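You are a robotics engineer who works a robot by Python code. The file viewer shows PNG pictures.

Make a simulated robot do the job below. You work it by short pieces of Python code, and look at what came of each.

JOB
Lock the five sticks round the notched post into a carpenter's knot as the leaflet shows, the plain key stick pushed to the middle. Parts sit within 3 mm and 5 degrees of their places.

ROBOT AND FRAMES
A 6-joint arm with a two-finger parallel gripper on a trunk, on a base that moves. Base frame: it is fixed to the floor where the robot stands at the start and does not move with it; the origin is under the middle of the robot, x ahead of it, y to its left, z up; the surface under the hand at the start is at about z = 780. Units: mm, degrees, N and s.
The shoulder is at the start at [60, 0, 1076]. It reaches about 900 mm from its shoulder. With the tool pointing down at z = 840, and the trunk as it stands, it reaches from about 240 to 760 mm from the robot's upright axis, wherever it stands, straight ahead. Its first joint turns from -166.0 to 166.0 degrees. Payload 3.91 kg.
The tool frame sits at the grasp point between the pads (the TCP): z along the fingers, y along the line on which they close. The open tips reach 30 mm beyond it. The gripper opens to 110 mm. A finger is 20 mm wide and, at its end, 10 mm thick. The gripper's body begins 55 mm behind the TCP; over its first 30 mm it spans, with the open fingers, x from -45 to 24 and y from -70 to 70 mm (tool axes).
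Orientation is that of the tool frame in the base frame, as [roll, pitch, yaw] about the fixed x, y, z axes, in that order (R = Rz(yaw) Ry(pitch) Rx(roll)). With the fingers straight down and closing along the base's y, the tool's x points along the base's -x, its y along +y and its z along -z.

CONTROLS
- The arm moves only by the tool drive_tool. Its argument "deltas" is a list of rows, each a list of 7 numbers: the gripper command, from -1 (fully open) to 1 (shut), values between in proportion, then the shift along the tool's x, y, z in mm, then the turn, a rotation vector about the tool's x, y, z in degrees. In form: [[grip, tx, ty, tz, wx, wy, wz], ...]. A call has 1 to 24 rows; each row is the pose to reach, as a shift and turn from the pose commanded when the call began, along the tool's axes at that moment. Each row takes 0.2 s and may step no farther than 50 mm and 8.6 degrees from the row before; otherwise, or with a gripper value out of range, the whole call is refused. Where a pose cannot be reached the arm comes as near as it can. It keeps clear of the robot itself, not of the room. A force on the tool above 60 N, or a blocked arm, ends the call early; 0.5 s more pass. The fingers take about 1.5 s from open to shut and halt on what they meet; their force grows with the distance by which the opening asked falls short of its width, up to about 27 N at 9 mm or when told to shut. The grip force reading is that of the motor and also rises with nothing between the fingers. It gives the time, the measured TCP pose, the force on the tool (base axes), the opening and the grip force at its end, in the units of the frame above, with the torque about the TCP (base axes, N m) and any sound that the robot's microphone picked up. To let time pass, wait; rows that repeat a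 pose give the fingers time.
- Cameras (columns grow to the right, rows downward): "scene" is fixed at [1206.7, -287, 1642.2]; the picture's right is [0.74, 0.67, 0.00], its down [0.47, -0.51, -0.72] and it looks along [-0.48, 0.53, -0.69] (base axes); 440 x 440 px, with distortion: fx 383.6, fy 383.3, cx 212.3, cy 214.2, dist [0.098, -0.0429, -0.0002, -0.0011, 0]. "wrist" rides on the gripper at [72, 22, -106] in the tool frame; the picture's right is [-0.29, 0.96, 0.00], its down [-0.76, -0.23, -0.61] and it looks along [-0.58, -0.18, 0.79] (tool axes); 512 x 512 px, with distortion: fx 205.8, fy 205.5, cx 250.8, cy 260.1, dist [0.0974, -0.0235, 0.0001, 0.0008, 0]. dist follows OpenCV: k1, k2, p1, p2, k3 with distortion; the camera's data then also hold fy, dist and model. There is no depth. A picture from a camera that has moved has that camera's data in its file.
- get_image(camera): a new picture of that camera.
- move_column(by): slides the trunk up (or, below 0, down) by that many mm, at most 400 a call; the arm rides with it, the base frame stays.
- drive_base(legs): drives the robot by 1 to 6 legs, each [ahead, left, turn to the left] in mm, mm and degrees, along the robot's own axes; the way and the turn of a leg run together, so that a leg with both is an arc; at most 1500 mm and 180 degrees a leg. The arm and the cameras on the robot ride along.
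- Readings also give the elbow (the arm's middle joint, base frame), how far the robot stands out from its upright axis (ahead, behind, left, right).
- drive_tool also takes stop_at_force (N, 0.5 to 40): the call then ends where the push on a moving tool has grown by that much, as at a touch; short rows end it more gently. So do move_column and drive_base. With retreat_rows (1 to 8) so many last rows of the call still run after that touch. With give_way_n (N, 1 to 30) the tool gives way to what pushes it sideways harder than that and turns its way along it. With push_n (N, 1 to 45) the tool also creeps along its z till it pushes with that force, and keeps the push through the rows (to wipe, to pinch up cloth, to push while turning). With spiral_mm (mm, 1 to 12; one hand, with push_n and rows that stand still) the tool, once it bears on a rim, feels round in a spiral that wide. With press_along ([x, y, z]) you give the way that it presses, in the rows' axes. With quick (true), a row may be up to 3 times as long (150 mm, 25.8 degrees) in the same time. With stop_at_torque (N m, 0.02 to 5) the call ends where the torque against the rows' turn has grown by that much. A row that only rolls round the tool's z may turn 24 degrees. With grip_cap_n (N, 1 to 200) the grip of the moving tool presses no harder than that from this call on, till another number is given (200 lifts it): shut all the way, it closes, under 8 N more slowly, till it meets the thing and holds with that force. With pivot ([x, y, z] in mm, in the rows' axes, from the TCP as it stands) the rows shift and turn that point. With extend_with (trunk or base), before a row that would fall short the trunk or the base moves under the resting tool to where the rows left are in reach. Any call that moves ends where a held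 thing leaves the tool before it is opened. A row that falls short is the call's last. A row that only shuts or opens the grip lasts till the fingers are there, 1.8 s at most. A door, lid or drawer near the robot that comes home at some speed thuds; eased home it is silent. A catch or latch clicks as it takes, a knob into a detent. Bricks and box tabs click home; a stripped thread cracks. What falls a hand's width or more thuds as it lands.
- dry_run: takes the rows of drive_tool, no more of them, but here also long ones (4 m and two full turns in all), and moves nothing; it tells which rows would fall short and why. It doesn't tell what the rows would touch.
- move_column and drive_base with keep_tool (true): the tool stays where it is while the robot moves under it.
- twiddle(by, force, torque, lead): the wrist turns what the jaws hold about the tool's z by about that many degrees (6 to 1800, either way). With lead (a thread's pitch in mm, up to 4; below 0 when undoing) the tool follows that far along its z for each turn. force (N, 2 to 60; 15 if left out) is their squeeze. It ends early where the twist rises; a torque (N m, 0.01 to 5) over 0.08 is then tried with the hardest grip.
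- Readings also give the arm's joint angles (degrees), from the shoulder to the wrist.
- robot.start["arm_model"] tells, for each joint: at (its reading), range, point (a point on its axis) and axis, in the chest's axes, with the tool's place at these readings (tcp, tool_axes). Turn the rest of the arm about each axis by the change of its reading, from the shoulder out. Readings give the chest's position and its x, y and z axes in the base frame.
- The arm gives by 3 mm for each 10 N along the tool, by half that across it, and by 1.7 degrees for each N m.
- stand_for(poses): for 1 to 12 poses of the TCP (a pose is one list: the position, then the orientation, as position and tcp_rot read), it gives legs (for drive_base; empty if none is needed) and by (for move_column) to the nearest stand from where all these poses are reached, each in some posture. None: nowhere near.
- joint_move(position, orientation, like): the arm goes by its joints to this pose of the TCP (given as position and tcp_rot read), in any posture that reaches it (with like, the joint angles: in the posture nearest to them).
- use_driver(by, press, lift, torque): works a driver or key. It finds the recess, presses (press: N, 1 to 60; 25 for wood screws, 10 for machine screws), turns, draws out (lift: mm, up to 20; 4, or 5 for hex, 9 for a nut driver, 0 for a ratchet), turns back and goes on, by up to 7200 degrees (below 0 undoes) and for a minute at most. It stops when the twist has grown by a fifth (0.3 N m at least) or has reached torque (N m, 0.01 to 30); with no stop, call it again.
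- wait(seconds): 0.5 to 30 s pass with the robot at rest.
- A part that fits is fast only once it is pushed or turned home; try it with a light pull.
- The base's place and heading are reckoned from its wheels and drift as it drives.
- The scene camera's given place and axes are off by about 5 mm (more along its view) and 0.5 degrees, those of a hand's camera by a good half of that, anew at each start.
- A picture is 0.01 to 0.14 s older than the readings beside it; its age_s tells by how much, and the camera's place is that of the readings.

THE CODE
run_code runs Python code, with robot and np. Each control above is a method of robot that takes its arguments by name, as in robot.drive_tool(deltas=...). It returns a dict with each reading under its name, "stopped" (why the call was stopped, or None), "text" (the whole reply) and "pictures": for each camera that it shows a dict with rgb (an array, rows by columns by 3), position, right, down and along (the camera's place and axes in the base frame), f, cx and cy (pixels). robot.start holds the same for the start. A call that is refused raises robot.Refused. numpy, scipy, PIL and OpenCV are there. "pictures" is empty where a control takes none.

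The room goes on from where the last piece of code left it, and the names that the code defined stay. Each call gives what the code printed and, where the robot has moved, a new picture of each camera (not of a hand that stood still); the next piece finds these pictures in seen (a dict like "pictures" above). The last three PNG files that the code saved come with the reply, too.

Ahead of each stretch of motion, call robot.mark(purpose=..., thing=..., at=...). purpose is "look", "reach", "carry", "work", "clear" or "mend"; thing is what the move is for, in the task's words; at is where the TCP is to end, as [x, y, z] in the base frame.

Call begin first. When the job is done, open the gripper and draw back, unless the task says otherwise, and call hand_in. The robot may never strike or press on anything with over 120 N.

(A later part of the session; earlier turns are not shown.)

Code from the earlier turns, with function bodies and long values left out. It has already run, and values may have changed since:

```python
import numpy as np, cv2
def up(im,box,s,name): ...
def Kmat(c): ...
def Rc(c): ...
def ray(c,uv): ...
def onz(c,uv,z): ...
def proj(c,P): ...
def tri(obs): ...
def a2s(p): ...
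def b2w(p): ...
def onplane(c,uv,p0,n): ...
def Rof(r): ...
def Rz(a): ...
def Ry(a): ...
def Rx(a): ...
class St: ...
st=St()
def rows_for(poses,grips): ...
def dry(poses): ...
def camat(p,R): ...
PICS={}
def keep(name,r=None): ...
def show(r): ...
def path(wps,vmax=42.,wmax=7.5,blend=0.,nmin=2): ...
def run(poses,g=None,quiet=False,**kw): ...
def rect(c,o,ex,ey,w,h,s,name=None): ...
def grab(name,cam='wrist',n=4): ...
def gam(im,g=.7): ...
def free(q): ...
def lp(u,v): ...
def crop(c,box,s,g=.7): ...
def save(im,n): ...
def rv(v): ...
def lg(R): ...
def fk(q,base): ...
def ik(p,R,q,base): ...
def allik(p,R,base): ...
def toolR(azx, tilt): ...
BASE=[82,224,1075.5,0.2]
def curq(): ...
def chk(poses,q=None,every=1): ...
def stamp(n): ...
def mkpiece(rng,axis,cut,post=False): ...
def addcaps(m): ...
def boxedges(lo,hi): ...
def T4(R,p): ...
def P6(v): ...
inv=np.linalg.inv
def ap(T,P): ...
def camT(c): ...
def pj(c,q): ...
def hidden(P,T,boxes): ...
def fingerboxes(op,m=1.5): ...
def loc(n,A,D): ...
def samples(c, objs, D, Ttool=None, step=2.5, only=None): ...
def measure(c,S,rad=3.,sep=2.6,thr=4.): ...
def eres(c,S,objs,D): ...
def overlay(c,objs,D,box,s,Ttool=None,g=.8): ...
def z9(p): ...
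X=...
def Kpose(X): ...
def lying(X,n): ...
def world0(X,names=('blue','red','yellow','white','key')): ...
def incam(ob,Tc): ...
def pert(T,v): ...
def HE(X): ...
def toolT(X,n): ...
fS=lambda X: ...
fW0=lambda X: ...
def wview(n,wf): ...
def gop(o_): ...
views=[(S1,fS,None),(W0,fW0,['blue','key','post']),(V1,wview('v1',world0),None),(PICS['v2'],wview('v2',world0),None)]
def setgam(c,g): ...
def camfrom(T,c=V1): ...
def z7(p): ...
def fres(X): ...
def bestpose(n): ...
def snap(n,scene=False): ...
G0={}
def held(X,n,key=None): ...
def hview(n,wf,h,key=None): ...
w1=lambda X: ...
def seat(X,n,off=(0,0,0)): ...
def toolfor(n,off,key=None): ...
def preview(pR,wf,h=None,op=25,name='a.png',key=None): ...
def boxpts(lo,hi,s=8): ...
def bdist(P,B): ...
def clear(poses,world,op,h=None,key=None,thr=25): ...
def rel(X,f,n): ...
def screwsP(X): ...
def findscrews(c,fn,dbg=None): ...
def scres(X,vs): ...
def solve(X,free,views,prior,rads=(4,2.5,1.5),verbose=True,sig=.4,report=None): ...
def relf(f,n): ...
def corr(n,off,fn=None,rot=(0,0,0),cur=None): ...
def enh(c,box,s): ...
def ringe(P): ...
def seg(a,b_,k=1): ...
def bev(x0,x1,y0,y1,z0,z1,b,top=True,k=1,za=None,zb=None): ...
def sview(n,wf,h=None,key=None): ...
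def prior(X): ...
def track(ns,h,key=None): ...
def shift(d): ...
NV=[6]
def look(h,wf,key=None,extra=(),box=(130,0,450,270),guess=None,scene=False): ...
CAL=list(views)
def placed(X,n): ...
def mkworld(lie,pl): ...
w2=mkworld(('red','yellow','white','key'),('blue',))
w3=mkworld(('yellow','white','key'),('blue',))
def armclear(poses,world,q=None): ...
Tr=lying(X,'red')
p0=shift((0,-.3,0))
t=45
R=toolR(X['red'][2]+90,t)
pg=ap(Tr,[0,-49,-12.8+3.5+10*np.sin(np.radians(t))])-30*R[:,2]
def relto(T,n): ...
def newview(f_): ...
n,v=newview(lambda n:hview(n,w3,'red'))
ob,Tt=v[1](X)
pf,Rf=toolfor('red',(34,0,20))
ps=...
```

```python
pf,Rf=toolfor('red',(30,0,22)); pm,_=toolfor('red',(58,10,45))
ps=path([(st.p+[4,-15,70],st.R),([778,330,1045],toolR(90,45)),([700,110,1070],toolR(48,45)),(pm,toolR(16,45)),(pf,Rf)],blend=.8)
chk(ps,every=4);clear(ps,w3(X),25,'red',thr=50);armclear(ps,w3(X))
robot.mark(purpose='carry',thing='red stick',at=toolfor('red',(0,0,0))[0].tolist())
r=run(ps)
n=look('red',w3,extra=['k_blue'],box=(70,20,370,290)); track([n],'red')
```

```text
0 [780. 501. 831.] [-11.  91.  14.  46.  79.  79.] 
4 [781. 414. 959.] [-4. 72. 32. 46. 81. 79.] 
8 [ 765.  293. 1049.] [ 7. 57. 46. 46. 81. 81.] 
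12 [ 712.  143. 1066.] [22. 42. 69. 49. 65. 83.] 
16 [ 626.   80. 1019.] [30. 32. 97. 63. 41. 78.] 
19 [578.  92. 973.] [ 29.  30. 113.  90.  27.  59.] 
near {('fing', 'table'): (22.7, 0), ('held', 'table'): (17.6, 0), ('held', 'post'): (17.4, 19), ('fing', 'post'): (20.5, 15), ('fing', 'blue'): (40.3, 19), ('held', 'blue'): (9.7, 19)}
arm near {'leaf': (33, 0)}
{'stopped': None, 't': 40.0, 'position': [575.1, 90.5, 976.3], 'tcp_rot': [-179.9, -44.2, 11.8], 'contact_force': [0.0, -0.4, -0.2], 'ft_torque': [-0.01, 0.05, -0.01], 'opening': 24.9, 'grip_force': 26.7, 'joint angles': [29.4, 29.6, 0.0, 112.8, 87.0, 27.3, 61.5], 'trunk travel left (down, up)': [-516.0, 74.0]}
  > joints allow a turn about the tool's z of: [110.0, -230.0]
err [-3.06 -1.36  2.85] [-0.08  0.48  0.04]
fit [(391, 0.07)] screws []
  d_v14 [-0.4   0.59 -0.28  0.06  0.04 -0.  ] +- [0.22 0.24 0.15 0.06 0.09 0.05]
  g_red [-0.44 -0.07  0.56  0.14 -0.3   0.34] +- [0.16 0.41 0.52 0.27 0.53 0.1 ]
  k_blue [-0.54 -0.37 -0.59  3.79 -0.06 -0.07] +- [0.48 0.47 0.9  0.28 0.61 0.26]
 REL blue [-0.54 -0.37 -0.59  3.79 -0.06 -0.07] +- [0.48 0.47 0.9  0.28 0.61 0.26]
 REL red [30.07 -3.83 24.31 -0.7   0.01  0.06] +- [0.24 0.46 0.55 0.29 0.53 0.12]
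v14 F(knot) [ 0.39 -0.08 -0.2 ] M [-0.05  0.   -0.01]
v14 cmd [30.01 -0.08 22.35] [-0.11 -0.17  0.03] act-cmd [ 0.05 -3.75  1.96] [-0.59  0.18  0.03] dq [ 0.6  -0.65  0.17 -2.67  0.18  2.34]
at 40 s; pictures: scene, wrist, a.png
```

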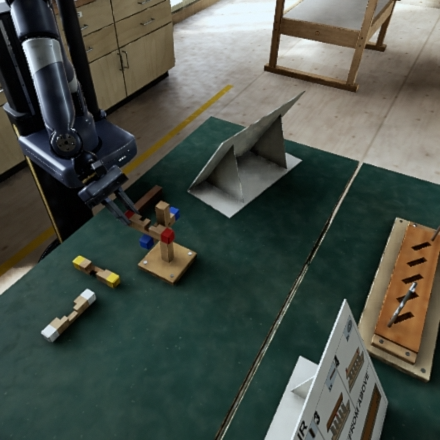

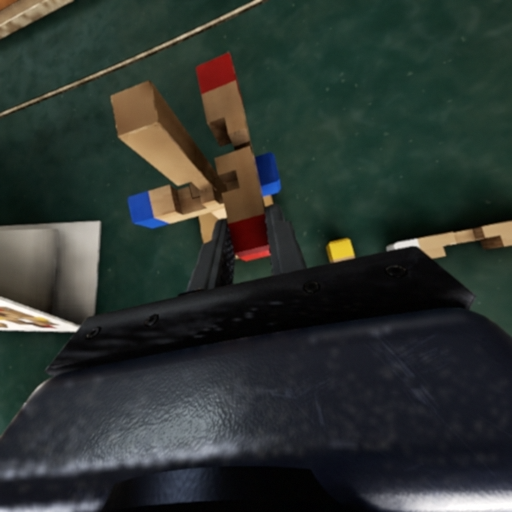

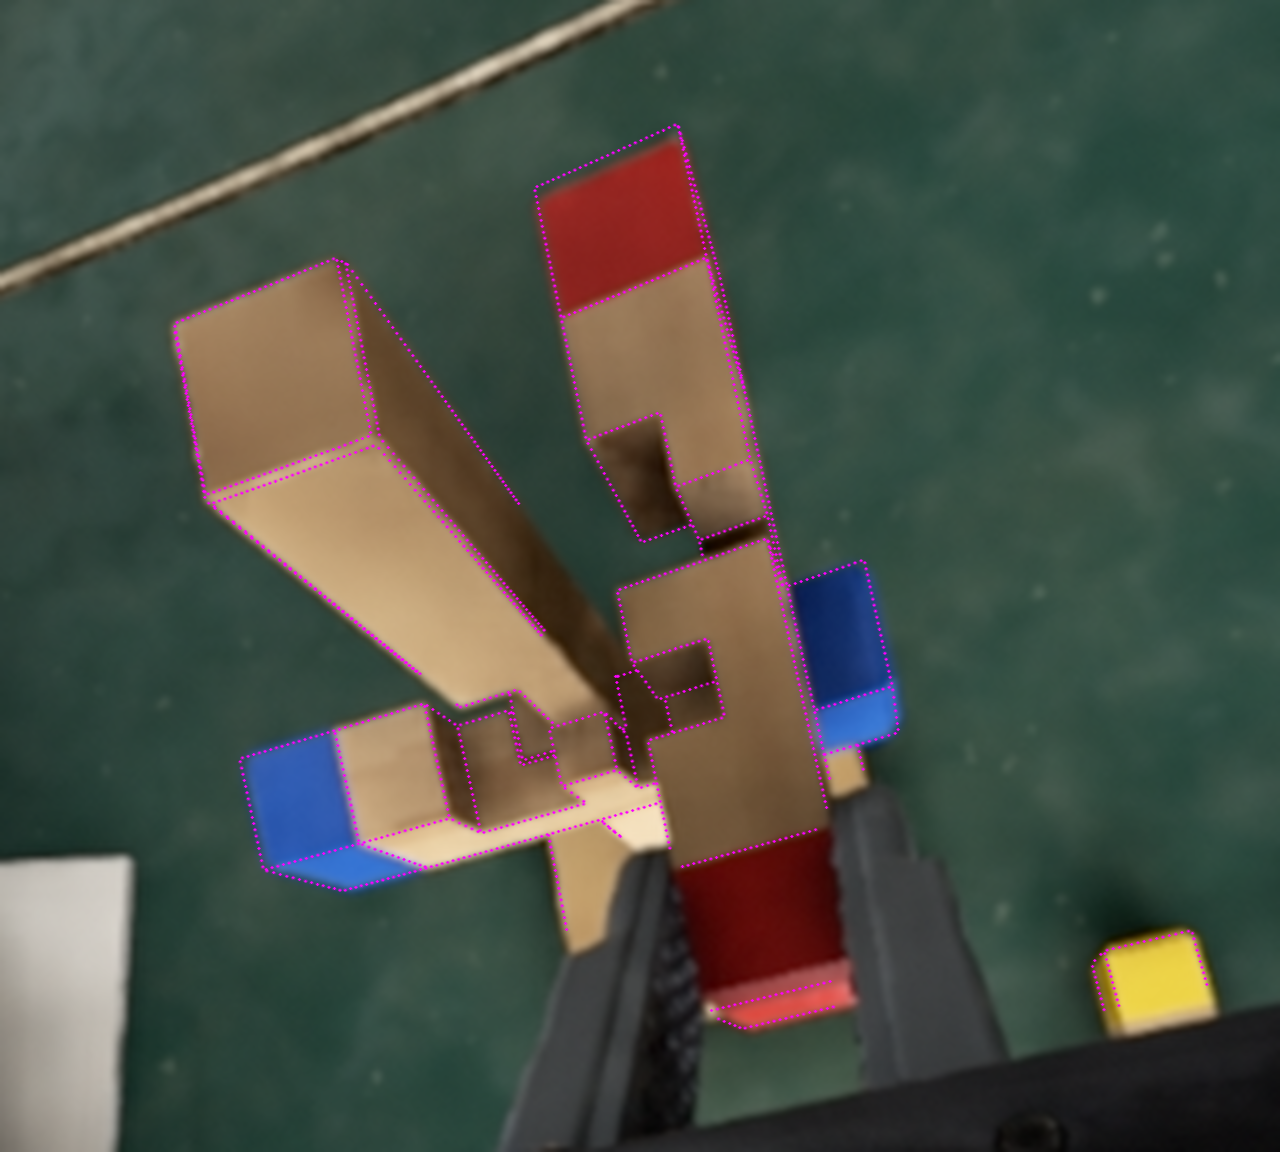

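```python
CAL+=views[-2:]
SS=solve(X,['he','K','tz','g_red','k_blue','red','cs','c0','fg','blue','yellow','white','key','g_blue']+[k for k in X if k.startswith('d_') and any(PICS[k[2:]] is v[0] for v in CAL)],CAL,prior,rads=(1.5,),verbose=['he','K','tz','g_red','k_blue'],report={'red':relf(views[-1][1],'red')})
r=run(path([toolfor('red',(16,.7,17))],vmax=8))
def gprior(key,sd):
    g0=X[key].copy(); GP[key]=(g0,np.array(sd,float))
GP={}; prior2=prior
def prior(X): return prior2(X)+[(X[k]-g0)/sd for k,(g0,sd) in GP.items()]
gprior('g_red',[.15,.3,.3,.25,.25,.1])
n=look('red',w3,extra=['k_blue'],box=(70,20,370,290)); track([n],'red')
```

```text
fit [(202, 0.13), (112, 0.13), (524, 0.09), (489, 0.07), (535, 0.07), (602, 0.09), (764, 0.08), (504, 0.07), (300, 0.11), (104, 0.09), (105, 0.11), (404, 0.11)] screws []
  he [-4.22 -0.89 -0.29  0.06 -0.2  -0.2 ] +- [0.33 0.21 0.67 0.04 0.04 0.08]
  K [636.7  147.69  11.79] +- [0.29 0.31 0.09]
  tz [780.33] +- [0.69]
  g_red [-0.49 -0.04  0.14  0.3  -0.19  0.29] +- [0.22 0.5  0.72 0.23 0.43 0.11]
  k_blue [-0.3  -0.35 -0.57  3.88 -0.08 -0.09] +- [0.19 0.12 0.24 0.21 0.17 0.08]
 REL red [30.2  -3.69 24.01 -0.53  0.09  0.02] +- [0.23 0.38 0.44 0.24 0.43 0.11]
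{'stopped': None, 't': 41.8, 'position': [574.2, 105.5, 969.0], 'tcp_rot': [-180.0, -44.5, 11.9], 'contact_force': [0.0, -0.1, -0.7], 'ft_torque': [-0.05, 0.04, -0.03], 'opening': 24.9, 'grip_force': 27.3, 'joint angles': [27.3, 30.0, 0.0, 114.5, 94.3, 26.3, 55.3], 'trunk travel left (down, up)': [-516.0, 74.0]}
  > joints allow a turn about the tool's z of: [110.0, -230.0]
err [-1.95  0.03  0.47] [-0.13  0.12  0.07]
fit [(389, 0.09)] screws []
  d_v15 [ 0.11  0.    0.5   0.02 -0.01  0.04] +- [0.22 0.19 0.15 0.05 0.09 0.06]
  g_red [-0.53  0.    0.23  0.21 -0.2   0.28] +- [0.07 0.15 0.19 0.13 0.22 0.07]
  k_blue [-0.38 -0.37 -0.43  3.79 -0.36 -0.17] +- [0.21 0.33 0.52 0.24 0.54 0.25]
 REL blue [-0.38 -0.37 -0.43  3.79 -0.36 -0.17] +- [0.21 0.33 0.52 0.24 0.54 0.25]
 REL red [15.51 -0.77 18.31 -0.11 -0.11  0.11] +- [0.13 0.28 0.27 0.16 0.23 0.09]
v15 F(knot) [ 0.1  -0.02 -0.7 ] M [-0.05 -0.04 -0.03]
v15 cmd [15.96  0.74 17.09] [-0.09 -0.01 -0.01] act-cmd [-0.45 -1.51  1.23] [-0.02 -0.1   0.12] dq [ 0.42 -0.25  0.3  -0.01  0.25 -0.41]
at 42 s; pictures: scene, wrist, a.png
```

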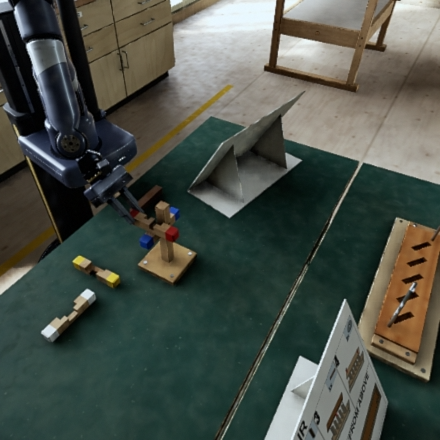

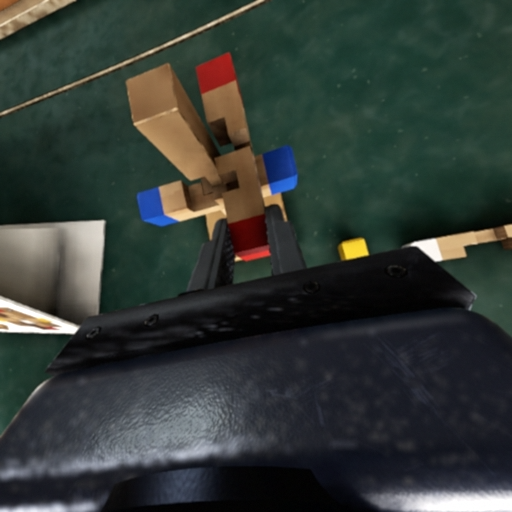

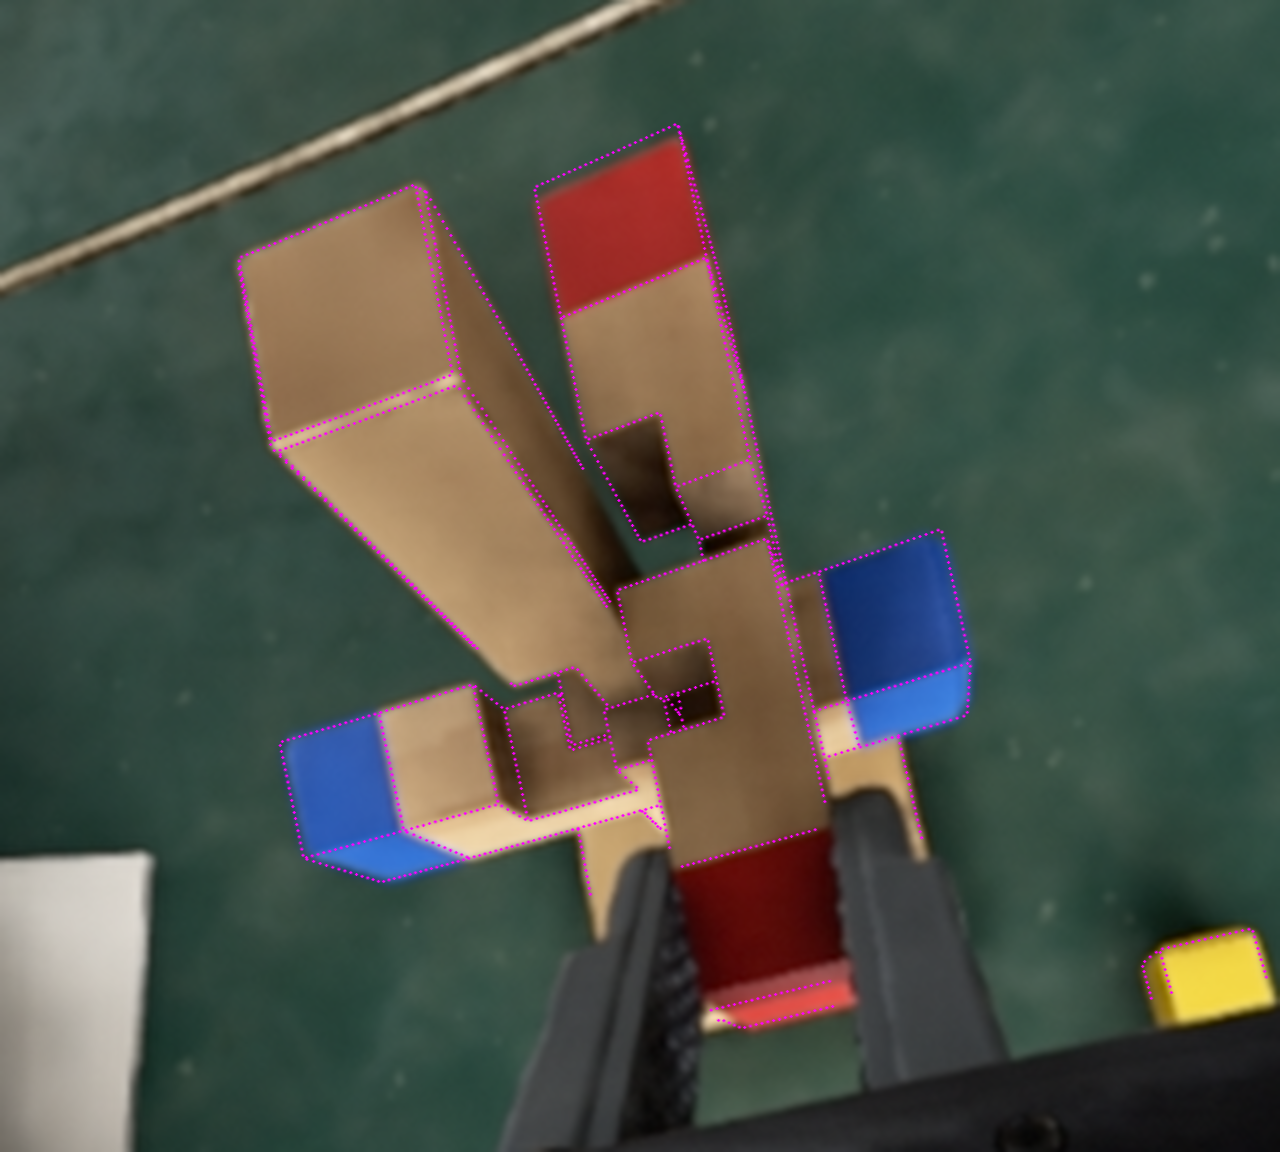

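```python
r=run([shift((-1.5,.75,-.3)),shift((-3,.8,-.6)),shift((-4.4,.8,-.9))])
n=look('red',w3,extra=['k_blue'],box=(100,40,330,250)); track([n],'red')
```

```text
{'stopped': None, 't': 42.7, 'position': [574.7, 109.4, 968.9], 'tcp_rot': [179.9, -44.5, 11.7], 'contact_force': [0.7, -1.4, -1.3], 'ft_torque': [-0.04, 0.03, -0.14], 'opening': 24.9, 'grip_force': 27.5, 'joint angles': [26.6, 29.9, 0.0, 114.9, 95.6, 25.7, 54.7], 'trunk travel left (down, up)': [-516.0, 74.0]}
  > joints allow a turn about the tool's z of: [110.0, -230.0]
err [-1.33 -0.54  1.27] [-0.2  0.1 -0.2]
fit [(381, 0.09)] screws []
  d_v16 [ 0.44  0.2   0.57 -0.01 -0.06  0.13] +- [0.25 0.2  0.17 0.06 0.09 0.06]
  g_red [-0.5   0.01  0.21  0.24 -0.19  0.28] +- [0.08 0.16 0.2  0.13 0.22 0.08]
  k_blue [-0.4  -0.21 -0.59  3.67 -0.37 -0.2 ] +- [0.18 0.32 0.48 0.24 0.51 0.24]
 REL blue [-0.4  -0.21 -0.59  3.67 -0.37 -0.2 ] +- [0.18 0.32 0.48 0.24 0.51 0.24]
 REL red [12.51  0.89 18.01 -0.1  -0.16 -0.07] +- [0.14 0.3  0.29 0.16 0.23 0.1 ]
v16 F(knot) [ 1.51  0.4  -1.3 ] M [-0.04 -0.03 -0.14]
v16 cmd [11.59  1.54 16.16] [-0.06  0.   -0.  ] act-cmd [ 0.92 -0.65  1.84] [-0.03 -0.16 -0.07] dq [ 0.41 -0.3   0.29 -0.06  0.02 -0.13]
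at 43 s; pictures: scene, wrist, a.png
```

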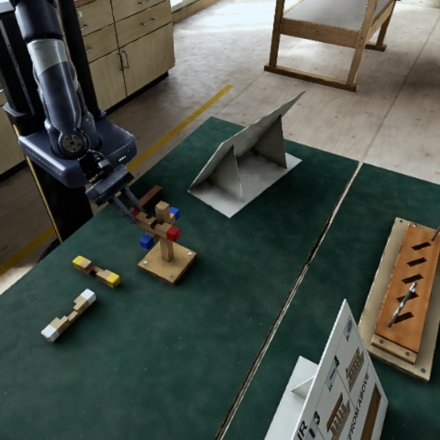

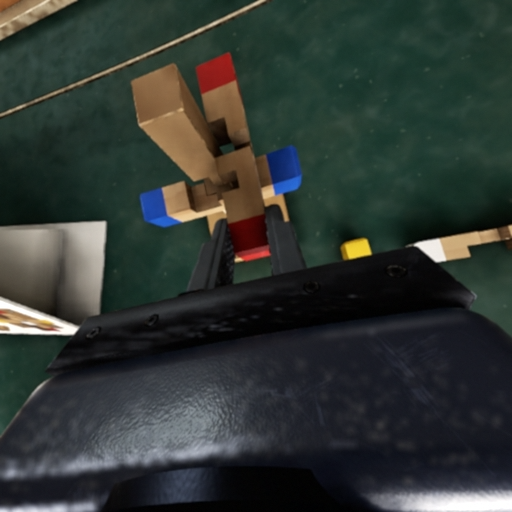

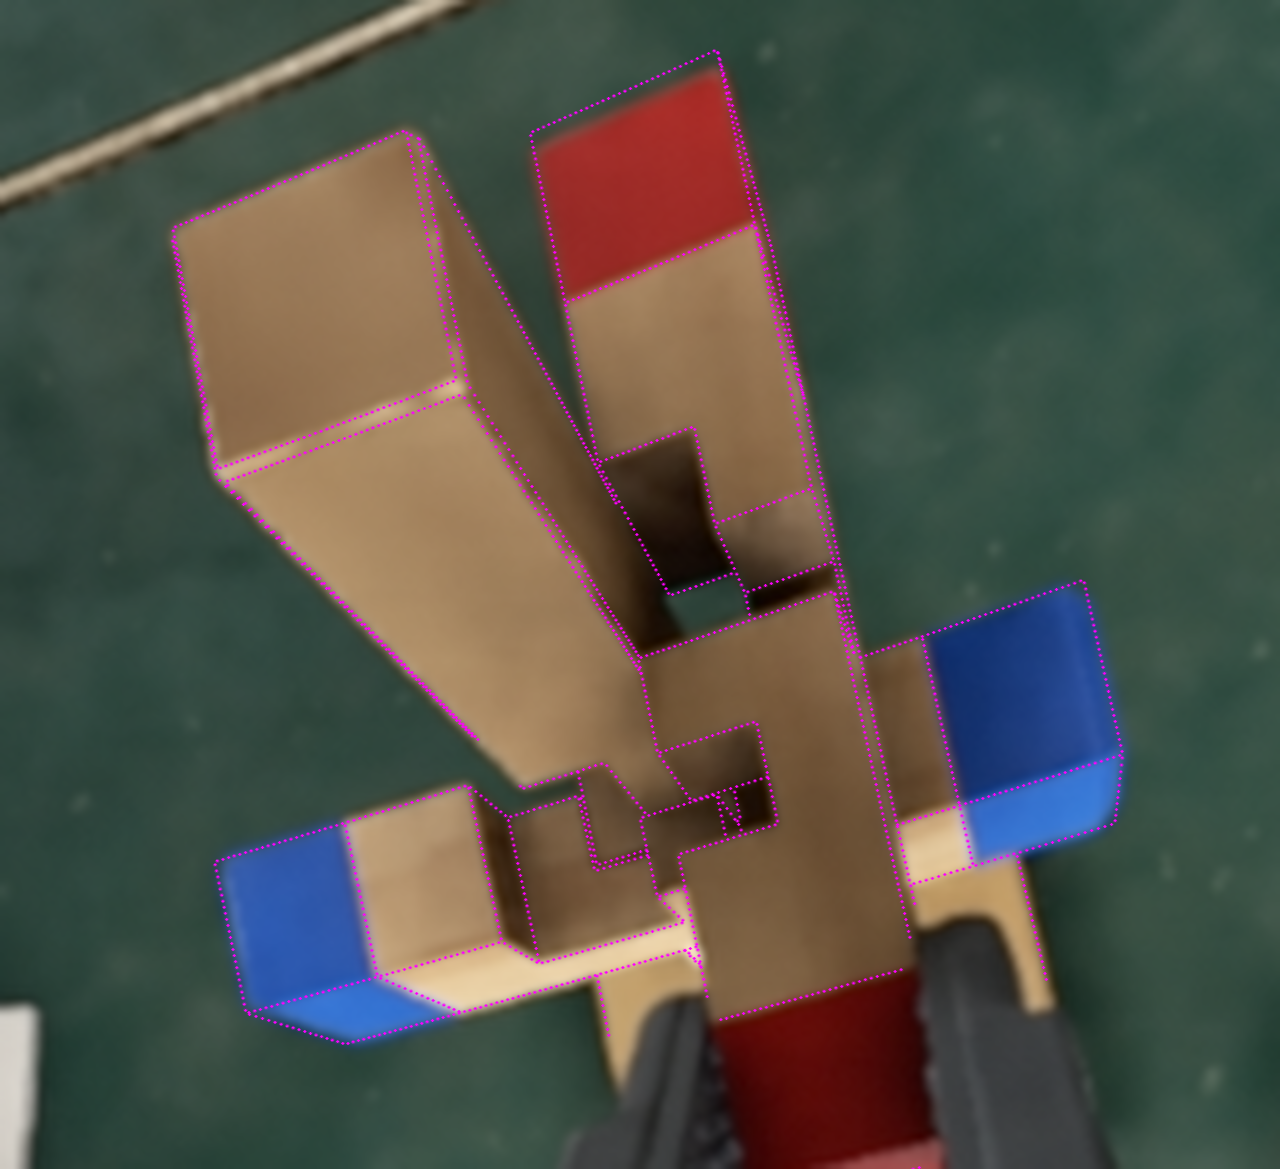

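```python
r=run([shift((0,-.6,0)),shift((-.2,-1.0,0)),shift((-1.,-1.0,0))])
n=look('red',w3,extra=['k_blue'],box=(100,40,330,250)); track([n],'red')
```

```text
{'stopped': None, 't': 43.5, 'position': [574.6, 109.6, 968.7], 'tcp_rot': [180.0, -44.8, 11.5], 'contact_force': [2.0, -3.5, -0.8], 'ft_torque': [-0.05, -0.05, -0.26], 'opening': 24.9, 'grip_force': 27.2, 'joint angles': [26.5, 29.8, 0.0, 115.0, 96.4, 25.6, 54.1], 'trunk travel left (down, up)': [-516.0, 74.0]}
  > joints allow a turn about the tool's z of: [110.0, -220.0]
err [-0.25 -1.12  1.07] [-0.07 -0.18 -0.33]
fit [(388, 0.09)] screws []
  d_v17 [ 0.25  0.01  0.26 -0.01 -0.03  0.08] +- [0.23 0.18 0.15 0.05 0.09 0.06]
  g_red [-0.5   0.02  0.21  0.23 -0.19  0.28] +- [0.08 0.16 0.2  0.13 0.22 0.07]
  k_blue [-0.31 -0.4  -0.28  3.91 -0.37 -0.25] +- [0.18 0.3  0.46 0.24 0.51 0.24]
 REL blue [-0.31 -0.4  -0.28  3.91 -0.37 -0.25] +- [0.18 0.3  0.46 0.24 0.51 0.24]
 REL red [12.61  0.49 18.33  0.12 -0.18 -0.28] +- [0.13 0.28 0.27 0.16 0.23 0.09]
v17 F(knot) [ 3.83  1.24 -0.8 ] M [ 0.04 -0.06 -0.26]
v17 cmd [10.59  0.55 16.17] [-0.07 -0.   -0.  ] act-cmd [ 2.01 -0.06  2.16] [ 0.19 -0.18 -0.27] dq [ 0.34 -0.26  0.13  0.45 -0.08 -0.44]
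at 43 s; pictures: scene, wrist, a.png
```

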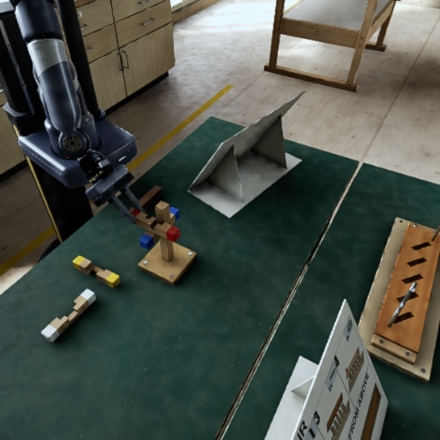

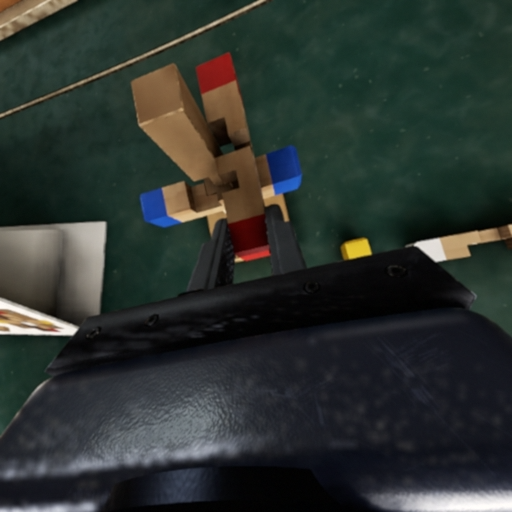

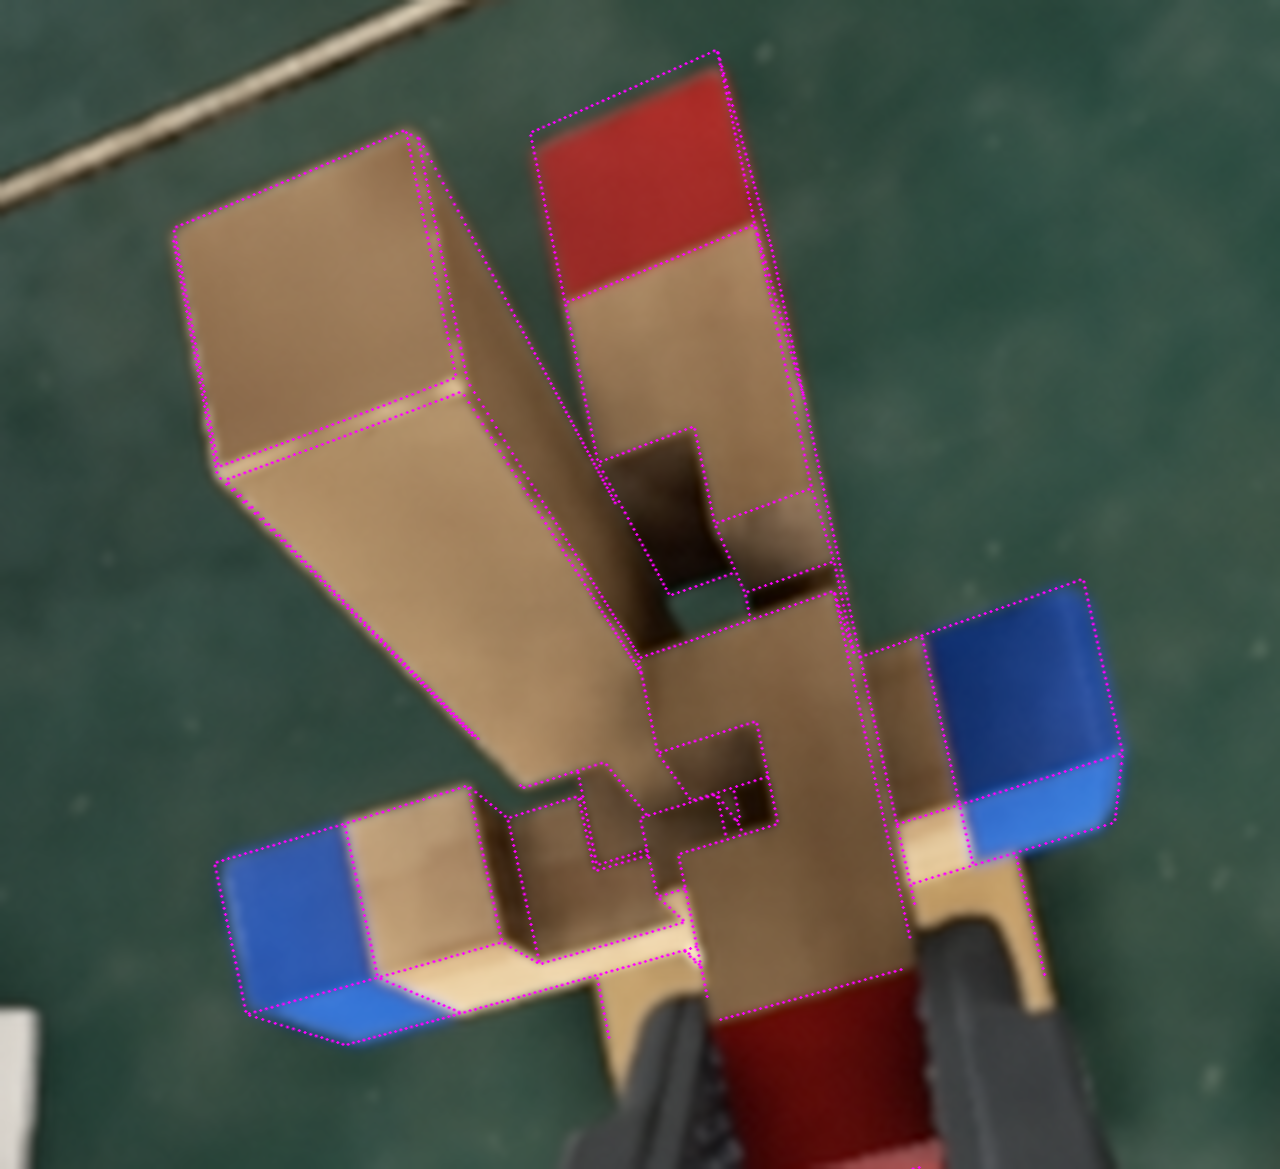

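```python
r=run([shift((.5,-.35,0)),shift((.4,-.65,0)),shift((-.1,-.65,0))])
n=look('red',w3,extra=['k_blue'],box=(100,40,330,250)); track([n],'red')
```

```text
{'stopped': None, 't': 44.3, 'position': [574.2, 110.3, 968.1], 'tcp_rot': [179.9, -44.8, 12.0], 'contact_force': [2.1, 1.2, -0.9], 'ft_torque': [-0.05, 0.05, -0.06], 'opening': 24.9, 'grip_force': 26.8, 'joint angles': [26.7, 30.0, 0.0, 115.1, 96.0, 26.1, 53.9], 'trunk travel left (down, up)': [-516.0, 74.0]}
  > joints allow a turn about the tool's z of: [110.0, -220.0]
err [ 0.01 -0.38  0.47] [-0.14 -0.19  0.1 ]
fit [(378, 0.07)] screws []
  d_v18 [ 0.19  0.25  0.16  0.03 -0.03  0.08] +- [0.25 0.19 0.17 0.05 0.09 0.06]
  g_red [-0.47  0.02  0.2   0.22 -0.18  0.25] +- [0.08 0.16 0.2  0.13 0.22 0.07]
  k_blue [-0.46 -0.19 -0.6   3.72 -0.26 -0.15] +- [0.16 0.31 0.43 0.23 0.47 0.23]
 REL blue [-0.46 -0.19 -0.6   3.72 -0.26 -0.15] +- [0.16 0.31 0.43 0.23 0.47 0.23]
 REL red [10.5   0.08 17.12  0.08 -0.1   0.2 ] +- [0.13 0.3  0.28 0.16 0.23 0.09]
v18 F(knot) [-0.75  2.3  -0.9 ] M [-0.06 -0.04 -0.06]
v18 cmd [10.52 -0.09 16.15] [-0.08  0.   -0.03] act-cmd [-0.02  0.17  0.96] [ 0.16 -0.1   0.23] dq [ 0.48 -0.01  0.13 -0.    0.38 -0.53]
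at 44 s; pictures: scene, wrist, a.png
```

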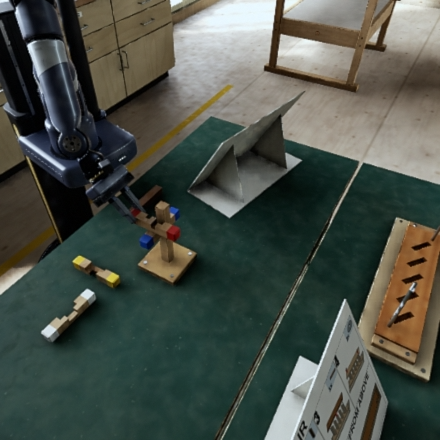

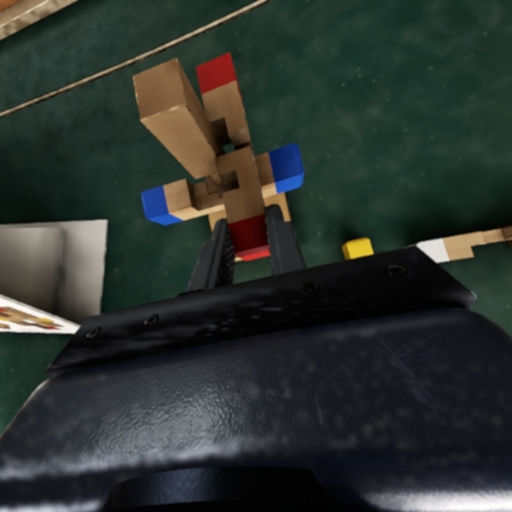

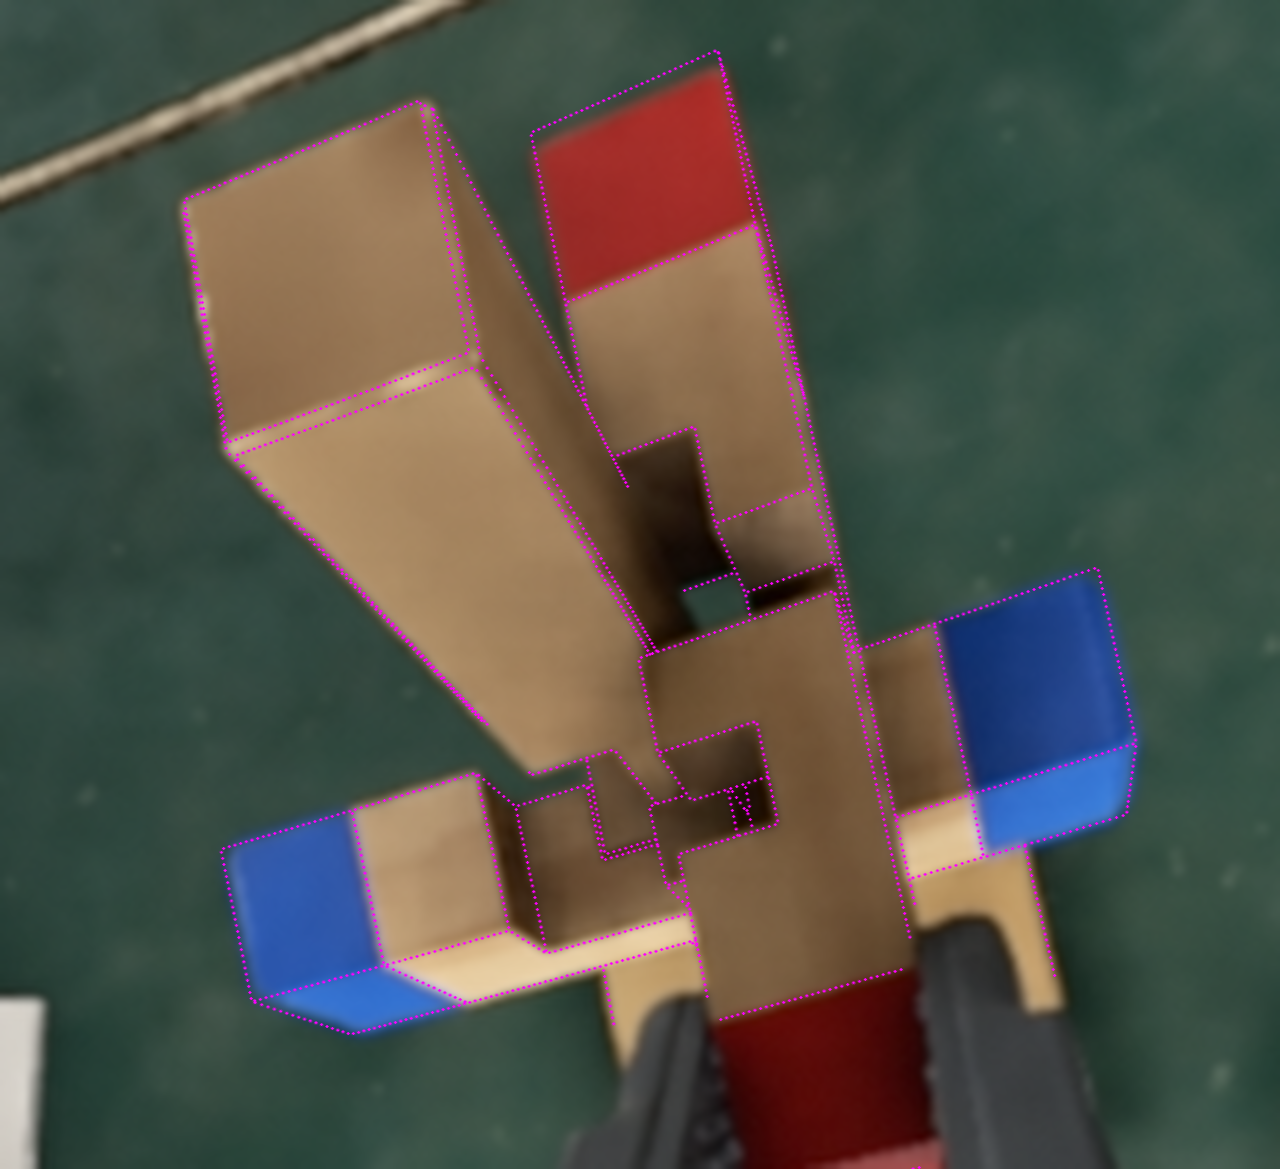

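```python
r=run([shift((-x,.45,-2*x/10.7)) for x in(2.5,5.5,8.3,10,10.7)])
n=look('red',w3,extra=['k_blue'],box=(100,40,330,250)); track([n],'red')
```

```text
{'stopped': None, 't': 45.6, 'position': [572.1, 119.4, 967.4], 'tcp_rot': [180.0, -44.7, 11.7], 'contact_force': [3.4, -0.6, -0.8], 'ft_torque': [-0.01, -0.06, -0.16], 'opening': 24.9, 'grip_force': 26.9, 'joint angles': [25.1, 29.5, 0.0, 116.4, 99.8, 25.1, 51.4], 'trunk travel left (down, up)': [-516.0, 74.0]}
  > joints allow a turn about the tool's z of: [120.0, -220.0]
err [-0.35 -1.85  1.77] [-0.09 -0.08 -0.13]
fit [(357, 0.09)] screws []
  d_v19 [ 0.16  0.07  0.02  0.02 -0.01  0.04] +- [0.25 0.18 0.16 0.05 0.09 0.06]
  g_red [-0.53  0.02  0.21  0.21 -0.2   0.27] +- [0.11 0.15 0.2  0.14 0.23 0.09]
  k_blue [-0.45 -0.44 -0.5   3.73  0.02  0.02] +- [0.13 0.28 0.34 0.22 0.4  0.21]
 REL blue [-0.45 -0.44 -0.5   3.73  0.02  0.02] +- [0.13 0.28 0.34 0.22 0.4  0.21]
 REL red [ 1.14 -0.31 15.95  0.02 -0.14 -0.11] +- [0.15 0.29 0.28 0.17 0.24 0.11]
v19 F(knot) [ 1.28  3.21 -0.8 ] M [ 0.06 -0.02 -0.16]
v19 cmd [-0.23  0.35 14.17] [-0.09 -0.01 -0.01] act-cmd [ 1.37 -0.66  1.78] [ 0.12 -0.13 -0.09] dq [ 0.45 -0.27  0.27  0.33  0.15 -0.62]
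at 46 s; pictures: scene, wrist, a.png
```

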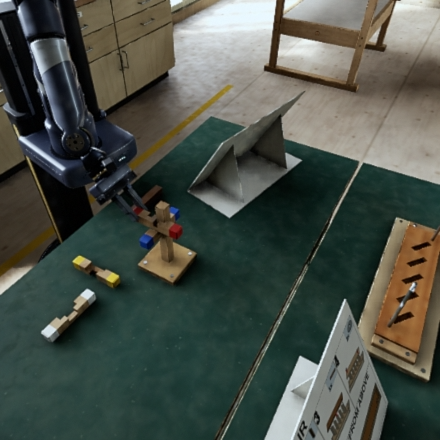

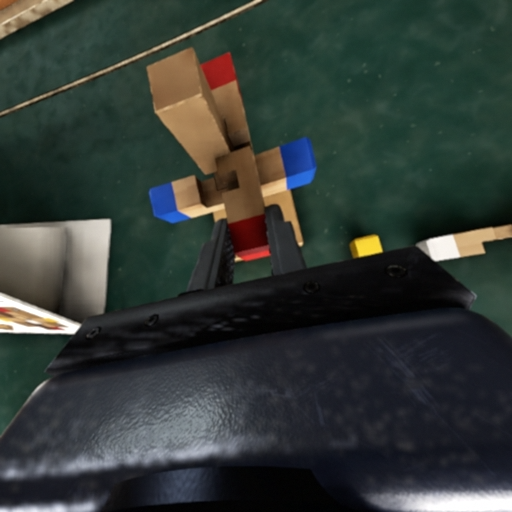

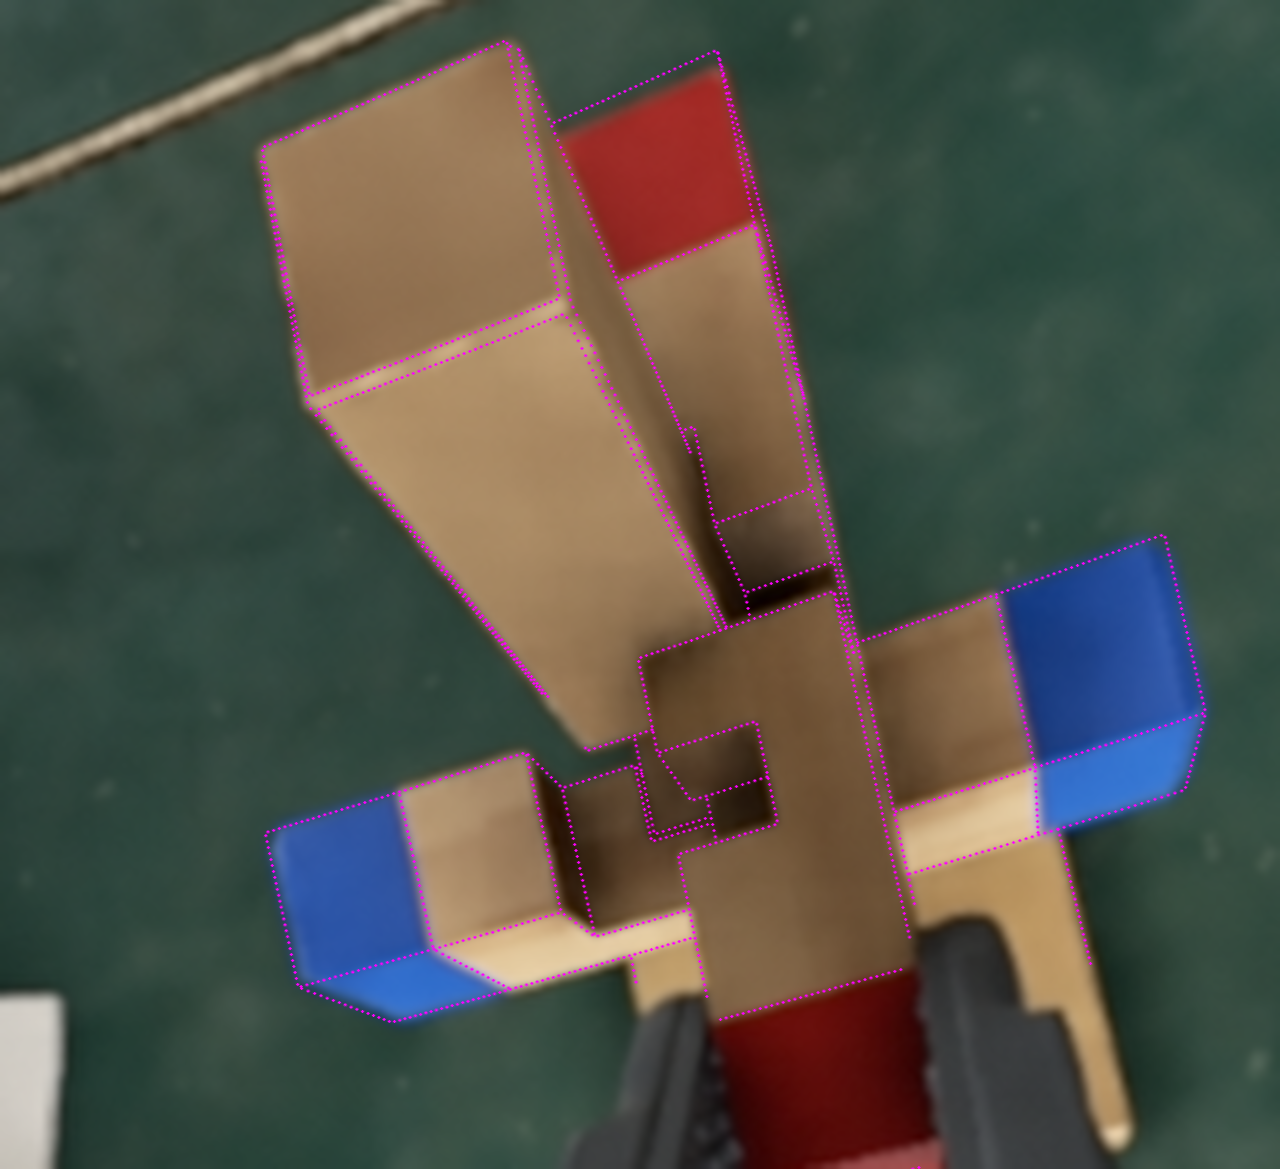

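```python
r=run([shift((-1.1,.6,-.5)),shift((-1.3,.6,-2)),shift((-1.3,.6,-3.3)),shift((-1.3,.6,-4.4))])
n=look('red',w3,extra=['k_blue'],box=(100,40,330,250)); track([n],'red')
```

```text
{'stopped': None, 't': 46.7, 'position': [572.8, 122.2, 961.7], 'tcp_rot': [180.0, -44.7, 11.7], 'contact_force': [0.3, -1.9, 0.1], 'ft_torque': [-0.04, 0.01, -0.19], 'opening': 24.9, 'grip_force': 26.8, 'joint angles': [24.7, 30.3, 0.0, 116.5, 102.0, 25.0, 49.4], 'trunk travel left (down, up)': [-516.0, 74.0]}
  > joints allow a turn about the tool's z of: [120.0, -220.0]
err [ 0.03 -0.44  0.47] [-0.09 -0.08 -0.13]
fit [(362, 0.08)] screws []
  d_v20 [-0.3  -0.17  0.57 -0.02  0.    0.02] +- [0.27 0.18 0.17 0.05 0.09 0.07]
  g_red [-0.51  0.04  0.21  0.23 -0.19  0.27] +- [0.1  0.15 0.2  0.14 0.24 0.09]
  k_blue [-0.46 -0.16 -0.68  3.75 -0.05 -0.06] +- [0.11 0.3  0.32 0.21 0.36 0.19]
 REL blue [-0.46 -0.16 -0.68  3.75 -0.05 -0.06] +- [0.11 0.3  0.32 0.21 0.36 0.19]
 REL red [-0.57  0.57 11.6   0.   -0.15 -0.16] +- [0.13 0.32 0.29 0.17 0.24 0.11]
v20 F(knot) [ 1.92 -0.09  0.1 ] M [-0.02 -0.04 -0.19]
v20 cmd [-1.52  0.97  9.77] [-0.07 -0.   -0.01] act-cmd [ 0.95 -0.4   1.83] [ 0.07 -0.15 -0.15] dq [ 0.31 -0.19  0.24  0.45  0.03 -0.56]
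at 47 s; pictures: scene, wrist, a.png
```

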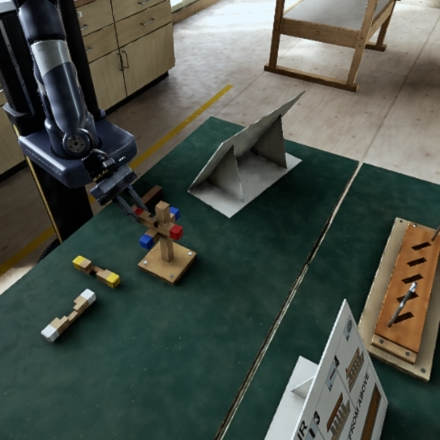

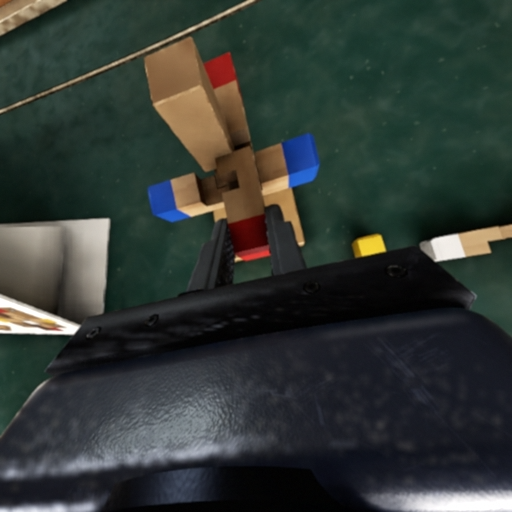

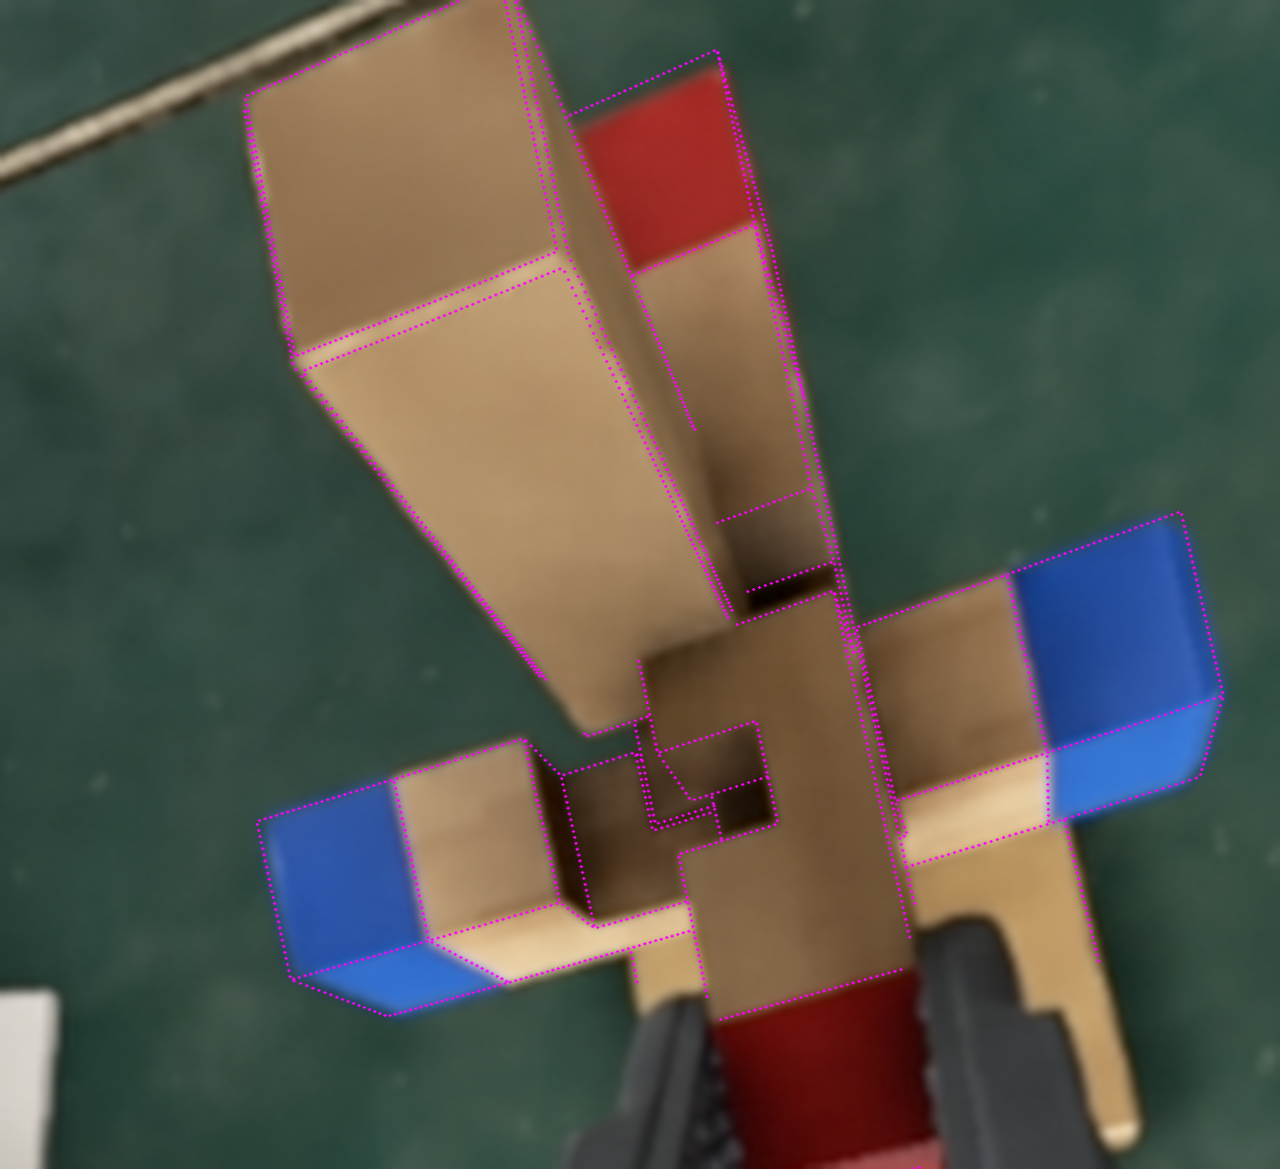

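```python
r=run([shift((.3,0,-z)) for z in(1.5,4,7,9.5,10.8,11.5)],stop_at_force=6)
n=look('red',w3,extra=['k_blue'],box=(100,20,350,250)); track([n],'red')
```

```text
{'stopped': None, 't': 48.1, 'position': [571.2, 122.3, 951.1], 'tcp_rot': [179.8, -45.0, 11.6], 'contact_force': [1.9, -3.2, 0.2], 'ft_torque': [-0.06, -0.07, -0.23], 'opening': 24.9, 'grip_force': 27.5, 'joint angles': [24.7, 32.1, 0.0, 116.9, 107.0, 25.5, 44.1], 'trunk travel left (down, up)': [-516.0, 74.0]}
  > joints allow a turn about the tool's z of: [120.0, -220.0]
err [-1.63 -0.05  1.37] [-0.17 -0.4  -0.37]
fit [(450, 0.09)] screws []
  d_v21 [-0.21  0.22  0.17 -0.01 -0.03  0.08] +- [0.14 0.12 0.12 0.04 0.06 0.06]
  g_red [-0.5   0.05  0.22  0.24 -0.18  0.28] +- [0.1  0.16 0.2  0.14 0.24 0.09]
  k_blue [-0.39 -0.32 -0.47  3.94 -0.06 -0.08] +- [0.08 0.21 0.23 0.2  0.31 0.18]
 REL blue [-0.39 -0.32 -0.47  3.94 -0.06 -0.08] +- [0.08 0.21 0.23 0.2  0.31 0.18]
 REL red [-0.58 -0.03  1.12  0.25 -0.22 -0.33] +- [0.11 0.22 0.23 0.15 0.24 0.11]
v21 F(knot) [3.52 1.21 0.2 ] M [ 0.06 -0.07 -0.23]
v21 cmd [-1.21  0.98 -1.72] [-0.06  0.01 -0.01] act-cmd [ 0.63 -1.01  2.84] [ 0.31 -0.23 -0.32] dq [ 0.26 -0.4   0.5   1.08 -0.   -0.99]
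at 48 s; pictures: scene, wrist, a.png
```

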